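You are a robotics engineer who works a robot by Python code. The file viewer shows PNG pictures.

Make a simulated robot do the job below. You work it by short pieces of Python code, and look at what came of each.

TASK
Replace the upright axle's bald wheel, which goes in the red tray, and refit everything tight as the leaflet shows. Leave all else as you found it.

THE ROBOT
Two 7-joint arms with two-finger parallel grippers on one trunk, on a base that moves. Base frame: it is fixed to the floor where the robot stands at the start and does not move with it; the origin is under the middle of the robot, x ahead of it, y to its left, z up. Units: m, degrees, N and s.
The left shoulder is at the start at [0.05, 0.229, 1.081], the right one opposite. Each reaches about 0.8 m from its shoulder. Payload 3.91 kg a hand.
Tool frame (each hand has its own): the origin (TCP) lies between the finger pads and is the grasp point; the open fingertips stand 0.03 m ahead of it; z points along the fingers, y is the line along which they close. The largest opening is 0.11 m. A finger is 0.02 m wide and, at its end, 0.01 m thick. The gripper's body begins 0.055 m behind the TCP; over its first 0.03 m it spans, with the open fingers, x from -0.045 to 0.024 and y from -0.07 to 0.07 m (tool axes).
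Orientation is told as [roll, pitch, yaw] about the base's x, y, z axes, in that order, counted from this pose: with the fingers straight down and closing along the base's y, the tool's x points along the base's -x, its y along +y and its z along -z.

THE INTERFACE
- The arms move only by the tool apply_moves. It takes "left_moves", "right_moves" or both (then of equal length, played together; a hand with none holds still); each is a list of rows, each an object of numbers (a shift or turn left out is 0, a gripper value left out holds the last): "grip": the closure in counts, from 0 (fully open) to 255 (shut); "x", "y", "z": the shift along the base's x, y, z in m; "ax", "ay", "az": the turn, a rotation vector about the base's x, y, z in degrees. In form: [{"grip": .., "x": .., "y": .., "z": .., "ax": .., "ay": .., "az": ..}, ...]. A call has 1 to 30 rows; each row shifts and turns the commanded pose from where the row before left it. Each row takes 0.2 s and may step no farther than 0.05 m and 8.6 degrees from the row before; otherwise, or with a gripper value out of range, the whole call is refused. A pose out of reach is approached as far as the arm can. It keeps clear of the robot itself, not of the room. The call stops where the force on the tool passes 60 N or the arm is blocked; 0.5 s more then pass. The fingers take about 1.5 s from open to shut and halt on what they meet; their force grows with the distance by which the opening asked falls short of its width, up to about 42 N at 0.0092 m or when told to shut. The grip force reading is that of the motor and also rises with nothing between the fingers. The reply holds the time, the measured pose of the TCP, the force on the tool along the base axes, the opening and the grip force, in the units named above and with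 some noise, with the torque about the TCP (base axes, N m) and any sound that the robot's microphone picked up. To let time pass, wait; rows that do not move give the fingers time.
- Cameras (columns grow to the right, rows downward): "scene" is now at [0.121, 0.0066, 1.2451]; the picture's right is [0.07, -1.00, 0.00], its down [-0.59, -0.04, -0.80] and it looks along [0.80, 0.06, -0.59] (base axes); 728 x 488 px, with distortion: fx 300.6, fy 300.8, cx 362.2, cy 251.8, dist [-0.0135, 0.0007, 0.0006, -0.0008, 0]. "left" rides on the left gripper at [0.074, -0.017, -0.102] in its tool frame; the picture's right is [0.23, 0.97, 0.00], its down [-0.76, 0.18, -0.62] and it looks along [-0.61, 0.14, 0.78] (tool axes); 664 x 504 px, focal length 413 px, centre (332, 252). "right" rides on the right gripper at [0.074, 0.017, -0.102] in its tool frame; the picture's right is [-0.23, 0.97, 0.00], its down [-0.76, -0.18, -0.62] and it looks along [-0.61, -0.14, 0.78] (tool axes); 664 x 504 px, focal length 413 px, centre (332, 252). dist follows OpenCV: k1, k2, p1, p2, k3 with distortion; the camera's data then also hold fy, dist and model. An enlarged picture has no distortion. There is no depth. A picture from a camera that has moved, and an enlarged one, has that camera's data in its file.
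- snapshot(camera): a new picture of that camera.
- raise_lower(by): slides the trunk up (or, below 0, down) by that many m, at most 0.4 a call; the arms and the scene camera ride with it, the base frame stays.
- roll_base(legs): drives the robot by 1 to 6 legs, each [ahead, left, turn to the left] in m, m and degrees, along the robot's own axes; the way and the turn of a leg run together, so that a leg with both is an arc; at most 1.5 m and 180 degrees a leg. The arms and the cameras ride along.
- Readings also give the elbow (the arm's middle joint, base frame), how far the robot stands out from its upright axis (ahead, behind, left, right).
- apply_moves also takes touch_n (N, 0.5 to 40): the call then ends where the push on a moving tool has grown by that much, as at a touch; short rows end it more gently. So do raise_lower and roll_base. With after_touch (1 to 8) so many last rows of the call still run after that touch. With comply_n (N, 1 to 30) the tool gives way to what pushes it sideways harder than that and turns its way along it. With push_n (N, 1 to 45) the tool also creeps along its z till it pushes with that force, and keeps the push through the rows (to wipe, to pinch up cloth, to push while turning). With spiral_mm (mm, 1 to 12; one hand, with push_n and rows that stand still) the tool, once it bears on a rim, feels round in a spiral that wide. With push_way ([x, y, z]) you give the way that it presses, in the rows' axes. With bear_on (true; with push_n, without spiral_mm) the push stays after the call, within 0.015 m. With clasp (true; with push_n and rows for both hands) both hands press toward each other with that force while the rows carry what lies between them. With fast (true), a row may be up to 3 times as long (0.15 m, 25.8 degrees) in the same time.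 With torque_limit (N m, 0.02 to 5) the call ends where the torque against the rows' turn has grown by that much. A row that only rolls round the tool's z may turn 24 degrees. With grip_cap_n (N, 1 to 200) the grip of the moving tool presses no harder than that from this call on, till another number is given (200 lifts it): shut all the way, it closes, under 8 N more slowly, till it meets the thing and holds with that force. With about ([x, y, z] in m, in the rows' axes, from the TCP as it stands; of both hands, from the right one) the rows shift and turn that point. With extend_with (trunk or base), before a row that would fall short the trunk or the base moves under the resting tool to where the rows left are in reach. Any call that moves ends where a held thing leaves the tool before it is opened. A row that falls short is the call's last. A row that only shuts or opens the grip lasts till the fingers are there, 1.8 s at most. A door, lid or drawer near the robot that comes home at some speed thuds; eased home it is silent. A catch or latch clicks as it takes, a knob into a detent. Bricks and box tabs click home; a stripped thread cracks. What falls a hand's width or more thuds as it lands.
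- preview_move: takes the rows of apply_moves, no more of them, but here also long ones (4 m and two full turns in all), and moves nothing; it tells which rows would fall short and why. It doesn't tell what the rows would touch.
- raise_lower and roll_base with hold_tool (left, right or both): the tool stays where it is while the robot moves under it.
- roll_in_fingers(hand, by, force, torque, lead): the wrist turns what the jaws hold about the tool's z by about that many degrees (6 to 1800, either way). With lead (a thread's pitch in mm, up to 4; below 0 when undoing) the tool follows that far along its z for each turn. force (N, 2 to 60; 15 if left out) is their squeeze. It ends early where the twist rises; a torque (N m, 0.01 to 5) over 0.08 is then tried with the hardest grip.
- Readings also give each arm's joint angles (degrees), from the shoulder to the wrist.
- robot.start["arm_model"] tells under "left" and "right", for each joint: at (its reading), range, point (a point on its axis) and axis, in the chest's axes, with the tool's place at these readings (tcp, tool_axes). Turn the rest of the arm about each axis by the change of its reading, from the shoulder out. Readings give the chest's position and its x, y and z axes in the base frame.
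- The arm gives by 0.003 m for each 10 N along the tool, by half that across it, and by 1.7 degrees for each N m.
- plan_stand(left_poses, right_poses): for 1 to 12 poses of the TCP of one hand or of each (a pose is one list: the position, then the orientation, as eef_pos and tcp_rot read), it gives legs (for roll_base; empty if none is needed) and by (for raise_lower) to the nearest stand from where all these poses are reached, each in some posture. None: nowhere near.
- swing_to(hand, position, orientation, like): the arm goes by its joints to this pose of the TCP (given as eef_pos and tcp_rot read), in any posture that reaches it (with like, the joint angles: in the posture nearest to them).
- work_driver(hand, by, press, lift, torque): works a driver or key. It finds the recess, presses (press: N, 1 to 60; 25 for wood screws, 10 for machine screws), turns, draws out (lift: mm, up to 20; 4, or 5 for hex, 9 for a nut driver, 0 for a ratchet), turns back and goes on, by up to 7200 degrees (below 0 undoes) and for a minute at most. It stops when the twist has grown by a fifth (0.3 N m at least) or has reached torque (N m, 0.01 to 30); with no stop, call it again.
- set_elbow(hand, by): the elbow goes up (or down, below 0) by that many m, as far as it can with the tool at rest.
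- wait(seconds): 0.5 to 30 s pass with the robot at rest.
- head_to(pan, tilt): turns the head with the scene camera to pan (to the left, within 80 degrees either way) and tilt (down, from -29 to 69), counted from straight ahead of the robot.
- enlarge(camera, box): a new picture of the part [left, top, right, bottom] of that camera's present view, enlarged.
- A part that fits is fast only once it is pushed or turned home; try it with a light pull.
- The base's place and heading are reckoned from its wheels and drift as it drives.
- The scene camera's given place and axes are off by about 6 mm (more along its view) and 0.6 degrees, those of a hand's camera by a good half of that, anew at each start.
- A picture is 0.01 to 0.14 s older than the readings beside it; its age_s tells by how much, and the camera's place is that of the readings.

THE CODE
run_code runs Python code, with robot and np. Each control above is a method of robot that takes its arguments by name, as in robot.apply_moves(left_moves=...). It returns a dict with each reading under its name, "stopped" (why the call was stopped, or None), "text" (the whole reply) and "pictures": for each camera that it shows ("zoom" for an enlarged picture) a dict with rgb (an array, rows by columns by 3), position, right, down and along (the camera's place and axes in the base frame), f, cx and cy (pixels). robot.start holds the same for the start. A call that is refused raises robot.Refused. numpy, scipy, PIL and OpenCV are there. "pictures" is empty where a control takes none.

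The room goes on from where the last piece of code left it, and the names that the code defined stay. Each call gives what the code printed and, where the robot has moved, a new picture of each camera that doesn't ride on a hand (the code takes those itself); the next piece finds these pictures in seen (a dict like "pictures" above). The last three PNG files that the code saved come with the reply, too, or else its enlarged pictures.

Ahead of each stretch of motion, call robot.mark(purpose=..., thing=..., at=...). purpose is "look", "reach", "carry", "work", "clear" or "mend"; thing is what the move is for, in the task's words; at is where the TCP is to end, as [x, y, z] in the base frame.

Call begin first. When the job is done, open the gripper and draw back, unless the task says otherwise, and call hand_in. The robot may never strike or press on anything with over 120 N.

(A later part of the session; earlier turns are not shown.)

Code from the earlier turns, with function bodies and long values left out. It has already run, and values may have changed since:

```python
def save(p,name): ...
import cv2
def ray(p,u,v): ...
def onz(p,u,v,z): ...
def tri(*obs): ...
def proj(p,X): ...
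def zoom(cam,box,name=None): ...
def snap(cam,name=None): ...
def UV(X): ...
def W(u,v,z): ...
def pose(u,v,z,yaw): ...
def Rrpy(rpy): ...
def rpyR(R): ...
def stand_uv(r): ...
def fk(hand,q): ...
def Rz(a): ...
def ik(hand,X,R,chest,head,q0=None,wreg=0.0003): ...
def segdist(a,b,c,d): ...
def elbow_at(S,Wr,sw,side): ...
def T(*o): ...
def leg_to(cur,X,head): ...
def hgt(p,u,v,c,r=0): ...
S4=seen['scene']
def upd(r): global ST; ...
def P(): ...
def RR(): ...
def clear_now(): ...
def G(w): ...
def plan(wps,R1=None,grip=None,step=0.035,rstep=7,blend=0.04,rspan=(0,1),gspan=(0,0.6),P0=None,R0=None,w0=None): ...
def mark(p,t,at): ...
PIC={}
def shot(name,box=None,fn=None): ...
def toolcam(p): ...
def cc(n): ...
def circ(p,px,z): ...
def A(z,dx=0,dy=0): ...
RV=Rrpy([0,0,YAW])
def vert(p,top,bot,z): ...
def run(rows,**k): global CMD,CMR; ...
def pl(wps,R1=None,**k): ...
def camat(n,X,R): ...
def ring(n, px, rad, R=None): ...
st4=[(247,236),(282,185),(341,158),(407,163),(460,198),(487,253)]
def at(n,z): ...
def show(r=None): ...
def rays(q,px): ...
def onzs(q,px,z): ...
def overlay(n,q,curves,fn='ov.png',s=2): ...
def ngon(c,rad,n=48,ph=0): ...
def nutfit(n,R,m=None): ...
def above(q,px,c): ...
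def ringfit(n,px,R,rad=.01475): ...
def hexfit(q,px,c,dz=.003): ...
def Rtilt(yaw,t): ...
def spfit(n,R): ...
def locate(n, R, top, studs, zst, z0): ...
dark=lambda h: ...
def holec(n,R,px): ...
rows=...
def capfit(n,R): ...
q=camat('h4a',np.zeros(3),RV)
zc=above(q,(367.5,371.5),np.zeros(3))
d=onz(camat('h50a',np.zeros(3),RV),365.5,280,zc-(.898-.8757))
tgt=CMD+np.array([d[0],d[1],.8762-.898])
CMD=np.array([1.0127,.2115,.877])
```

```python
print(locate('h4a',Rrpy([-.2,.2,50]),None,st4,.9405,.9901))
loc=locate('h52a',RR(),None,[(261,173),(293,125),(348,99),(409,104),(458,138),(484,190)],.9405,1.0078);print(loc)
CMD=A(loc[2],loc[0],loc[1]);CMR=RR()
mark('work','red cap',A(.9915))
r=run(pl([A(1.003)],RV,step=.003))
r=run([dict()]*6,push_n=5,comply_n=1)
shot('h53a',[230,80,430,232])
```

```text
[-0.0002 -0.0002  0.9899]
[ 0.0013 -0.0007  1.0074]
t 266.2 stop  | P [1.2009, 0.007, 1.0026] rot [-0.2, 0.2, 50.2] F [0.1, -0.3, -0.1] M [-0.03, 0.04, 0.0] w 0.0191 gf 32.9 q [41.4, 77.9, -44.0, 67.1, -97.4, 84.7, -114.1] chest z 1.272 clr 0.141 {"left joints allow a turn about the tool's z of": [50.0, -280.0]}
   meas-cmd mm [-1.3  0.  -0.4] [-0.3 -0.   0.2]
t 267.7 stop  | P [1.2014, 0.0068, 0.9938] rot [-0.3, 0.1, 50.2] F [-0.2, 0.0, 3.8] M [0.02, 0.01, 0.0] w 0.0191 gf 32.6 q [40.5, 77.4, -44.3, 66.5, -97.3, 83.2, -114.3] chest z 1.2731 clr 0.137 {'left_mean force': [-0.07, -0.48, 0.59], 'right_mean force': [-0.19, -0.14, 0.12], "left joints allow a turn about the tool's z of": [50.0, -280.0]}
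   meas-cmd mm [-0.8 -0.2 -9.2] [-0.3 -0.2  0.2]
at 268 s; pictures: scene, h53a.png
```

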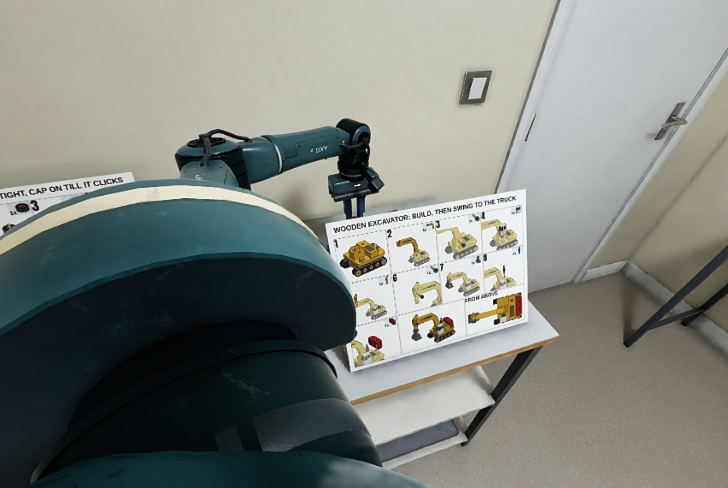

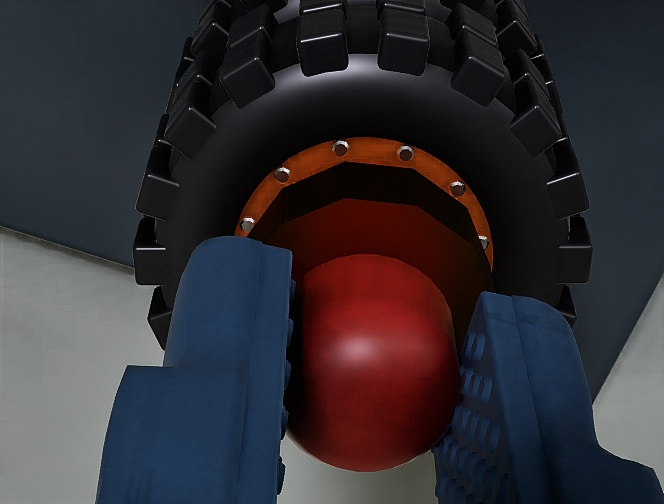

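```python
r=run([dict()]*7,push_n=20)
shot('h54a',[230,80,430,232])
```

```text
t 269.5 stop  | P [1.2024, 0.0057, 0.992] rot [-0.6, -0.1, 50.1] F [-3.1, -0.7, 18.9] M [0.02, 0.16, 0.04] w 0.0191 gf 33.2 q [40.2, 77.2, -44.3, 66.2, -97.4, 82.6, -114.6] chest z 1.272 clr 0.135 {'left_mean force': [-3.11, -0.36, 16.83], 'right_mean force': [0.15, 0.02, 0.16], "left joints allow a turn about the tool's z of": [50.0, -280.0], 'heard': 'snap'}
   meas-cmd mm [ 1.  -1.1 -1.8] [-0.  -0.4 -0.1]
at 269 s; pictures: scene, h54a.png
```

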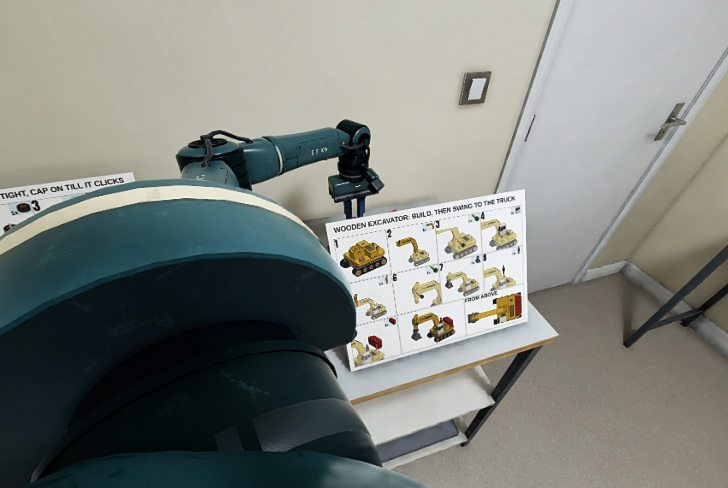

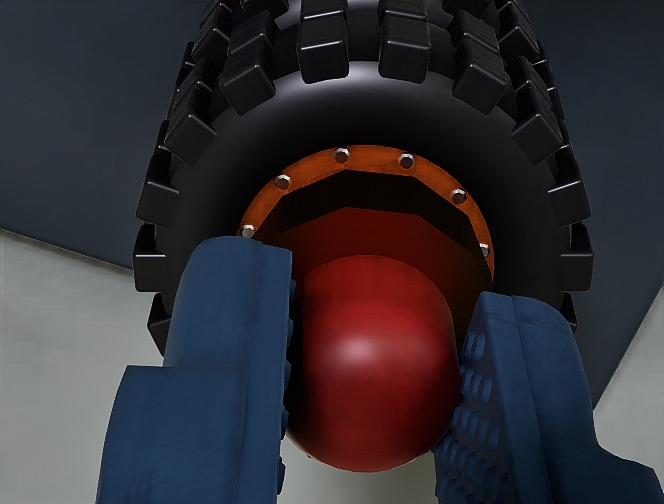

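```python
mark('work','red cap',A(.9925))
r=run([dict(z=.0003),dict(),dict()])
fz=r['left_force'][2]
if fz>-2:
    dz=float((fz+3)*.0003);n=max(2,int(dz/.0012)+1)
    r=run([dict(z=dz/n)]*n+[dict(),dict()])
shot('h55a',[230,80,430,232])
```

```text
t 270.1 stop  | P [1.2024, 0.0057, 0.9919] rot [-0.6, -0.2, 50.1] F [-2.9, -0.5, 19.3] M [0.01, 0.12, 0.04] w 0.0191 gf 32.8 q [40.0, 77.4, -44.3, 66.5, -97.3, 82.4, -114.4] chest z 1.2721 clr 0.136 {'left_mean force': [-2.13, -0.43, 18.48], 'right_mean force': [0.11, -0.27, 0.1], "left joints allow a turn about the tool's z of": [50.0, -280.0]}
   meas-cmd mm [ 0.   0.  -0.4] [ 0.1 -0.1  0. ]
t 271.8 stop  | P [1.2025, 0.0057, 0.992] rot [-0.4, -0.1, 49.9] F [-3.1, -0.4, 6.6] M [0.06, 0.07, 0.04] w 0.0191 gf 32.9 q [40.3, 77.4, -44.4, 66.6, -97.3, 82.8, -114.4] chest z 1.2725 clr 0.136 {'left_mean force': [-3.08, -0.85, 7.14], 'right_mean force': [-0.42, 0.02, 0.32], "left joints allow a turn about the tool's z of": [50.0, -280.0]}
   meas-cmd mm [ 0.1  0.  -7. ] [ 0.1  0.2 -0.2]
at 272 s; pictures: scene, h55a.png
```

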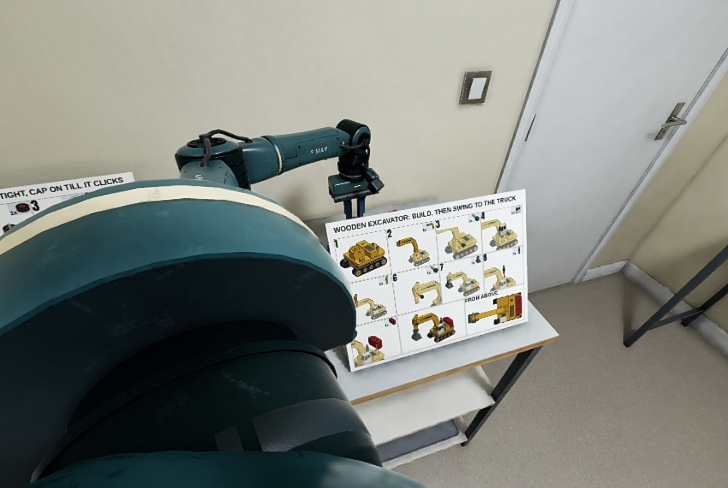

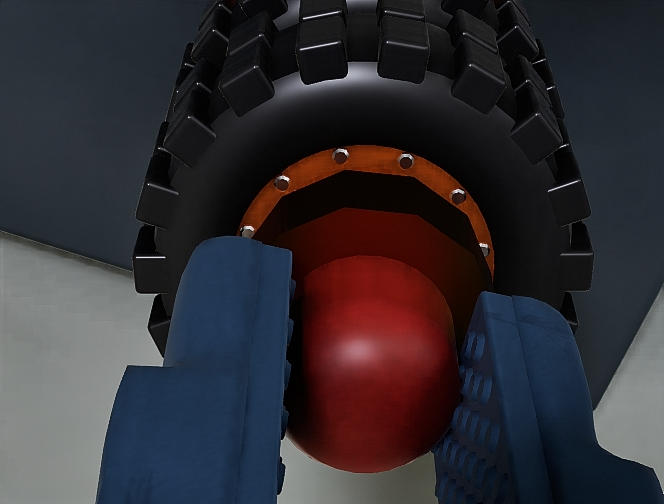

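```python
r=run([dict(z=.0011,x=-.0002)]*3+[dict(),dict()])
for i in range(3):
    fz=r['left_mean force'][2]
    if fz<-1.8 or 'heard' in r: break
    dz=float(min(.002,(fz+2.8)*.0004))
    r=run([dict(z=dz/2)]*2+[dict(),dict()])
shot('h56a',[230,80,430,232])
```

```text
t 272.9 stop  | P [1.2025, 0.0057, 0.992] rot [-0.5, -0.1, 49.9] F [1.0, -2.3, 2.4] M [0.05, -0.03, 0.04] w 0.0191 gf 33.5 q [40.0, 77.8, -44.3, 67.1, -97.1, 82.5, -114.3] chest z 1.2742 clr 0.138 {'left_mean force': [0.64, -1.78, 1.98], 'right_mean force': [0.12, -0.02, 0.32], "left joints allow a turn about the tool's z of": [50.0, -280.0]}
   meas-cmd mm [  0.7   0.  -10.3] [ 0.1  0.1 -0.2]
t 273.8 stop  | P [1.2025, 0.0057, 0.992] rot [-0.4, 0.0, 49.7] F [0.6, -2.4, -1.3] M [-0.03, -0.07, -0.01] w 0.0191 gf 32.5 q [40.0, 77.8, -44.3, 67.2, -97.0, 82.6, -114.3] chest z 1.2742 clr 0.138 {'left_mean force': [1.68, -2.59, -1.18], 'right_mean force': [0.31, -0.03, 0.25], "left joints allow a turn about the tool's z of": [50.0, -280.0]}
   meas-cmd mm [  0.7   0.  -12.2] [ 0.1  0.2 -0.4]
t 274.7 stop  | P [1.2025, 0.0057, 0.992] rot [-0.4, 0.0, 49.7] F [2.7, -3.0, -3.0] M [-0.04, -0.07, 0.07] w 0.0191 gf 33.1 q [40.0, 77.8, -44.3, 67.2, -97.0, 82.6, -114.2] chest z 1.2742 clr 0.138 {'left_mean force': [1.83, -2.51, -2.87], 'right_mean force': [0.22, -0.27, -0.26], "left joints allow a turn about the tool's z of": [50.0, -280.0]}
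   meas-cmd mm [  0.7   0.  -12.9] [ 0.1  0.2 -0.4]
at 275 s; pictures: scene, h56a.png
```

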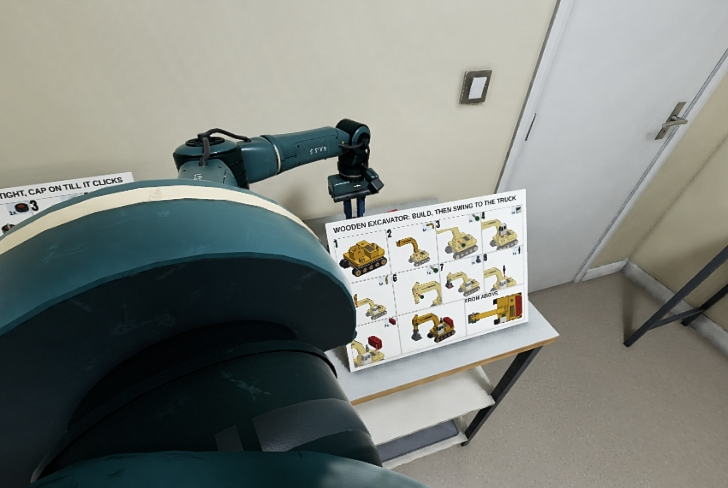

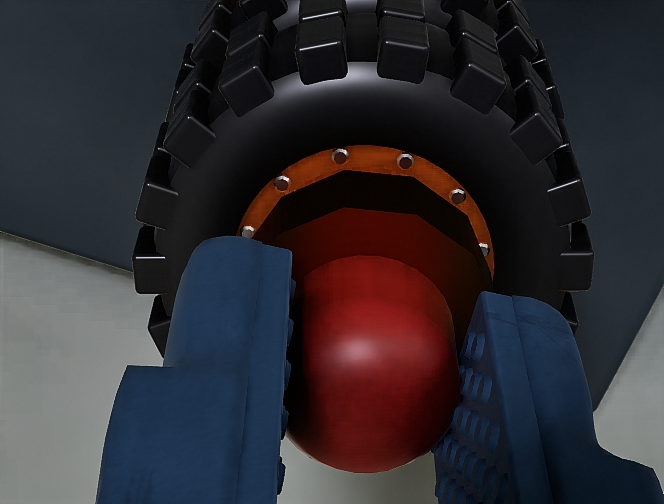

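```python
END=W(.78,-.76,1.21)
mark('clear','red cap',END)
r=run([dict(grip=G(.05))],grip_cap_n=200)
CMD=P();CMR=RR()
r=run(pl([A(1.13),END],Rrpy([0,0,27]),grip=.11,step=.04,blend=.07,rspan=(.2,1)))
shot('h57');q=cc('h57');u,v=proj(q,A(.93));shot('h57a',[max(0,u-80),max(0,v-65),max(0,u-80)+160,max(0,v-65)+121])
S5=snap('scene');print('scene diff at leaflet',np.abs(S5['rgb'][240:330,380:520].astype(int)-S4['rgb'][240:330,380:520]).mean())
print(cv2.phaseCorrelate(S5['rgb'][230:330,370:530].mean(2),S4['rgb'][230:330,370:530].mean(2)))
```

```text
t 275.9 stop  | P [1.2025, 0.0059, 0.992] rot [-0.5, 0.0, 50.0] F [-0.4, 0.0, 0.1] M [0.0, -0.01, -0.01] w 0.05 gf 0.1 q [40.1, 77.7, -44.3, 67.1, -97.2, 82.7, -114.2] chest z 1.2743 clr 0.138 {'left_mean force': [-0.02, -0.25, 0.01], 'right_mean force': [0.17, -0.02, -0.23], "left joints allow a turn about the tool's z of": [50.0, -280.0]}
   meas-cmd mm [  0.7   0.2 -12.9] [-0.   0.1 -0.1]
t 278.2 stop  | P [1.0871, 0.0059, 1.2123] rot [0.2, 0.1, 27.0] F [0.5, 0.3, -0.6] M [0.02, 0.01, 0.02] w 0.1098 gf 0.1 q [53.4, 103.3, -38.0, 96.4, -80.1, 105.1, -124.9] chest z 1.2743 clr 0.279 {"left joints allow a turn about the tool's z of": [40.0, -300.0]}
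   meas-cmd mm [-1.9  1.1  2.3] [ 0.1  0.2 -0. ]
scene diff at leaflet 10.658333333333333
((0.04998438561200658, -0.44237723368202353), 1.0181719835559417)
at 278 s; pictures: scene, h57.png, h57a.png
```

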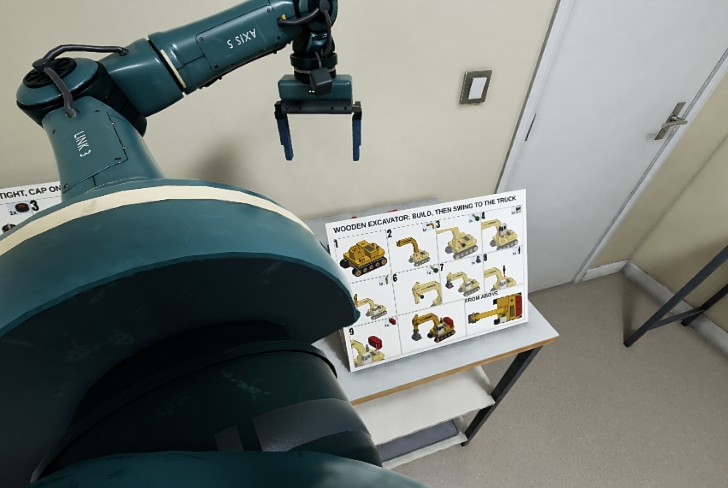

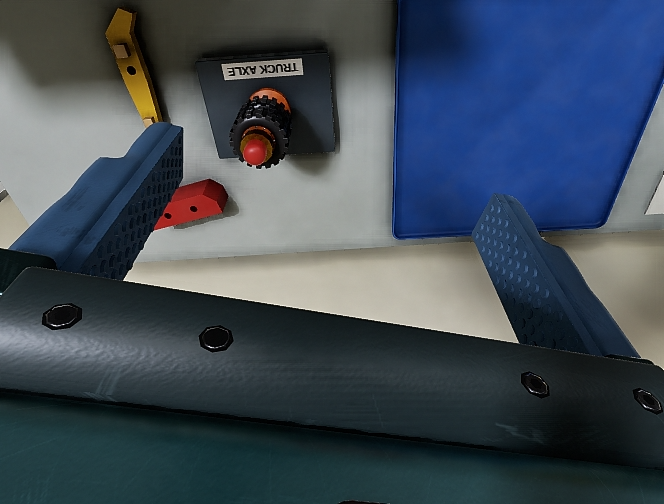

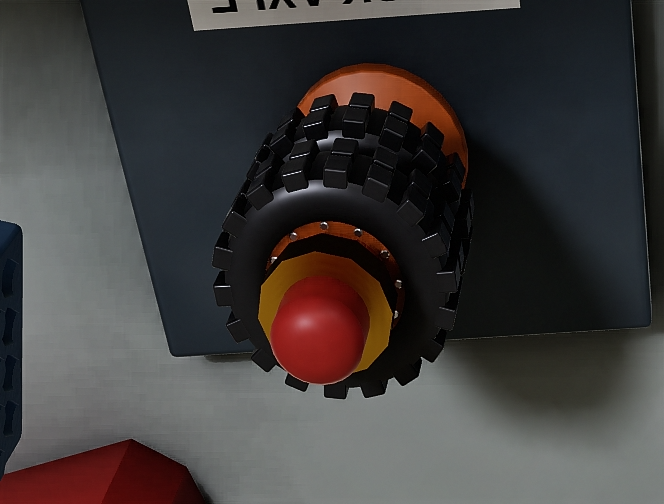

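Request:
hand_in()

```text
Handed in.
```

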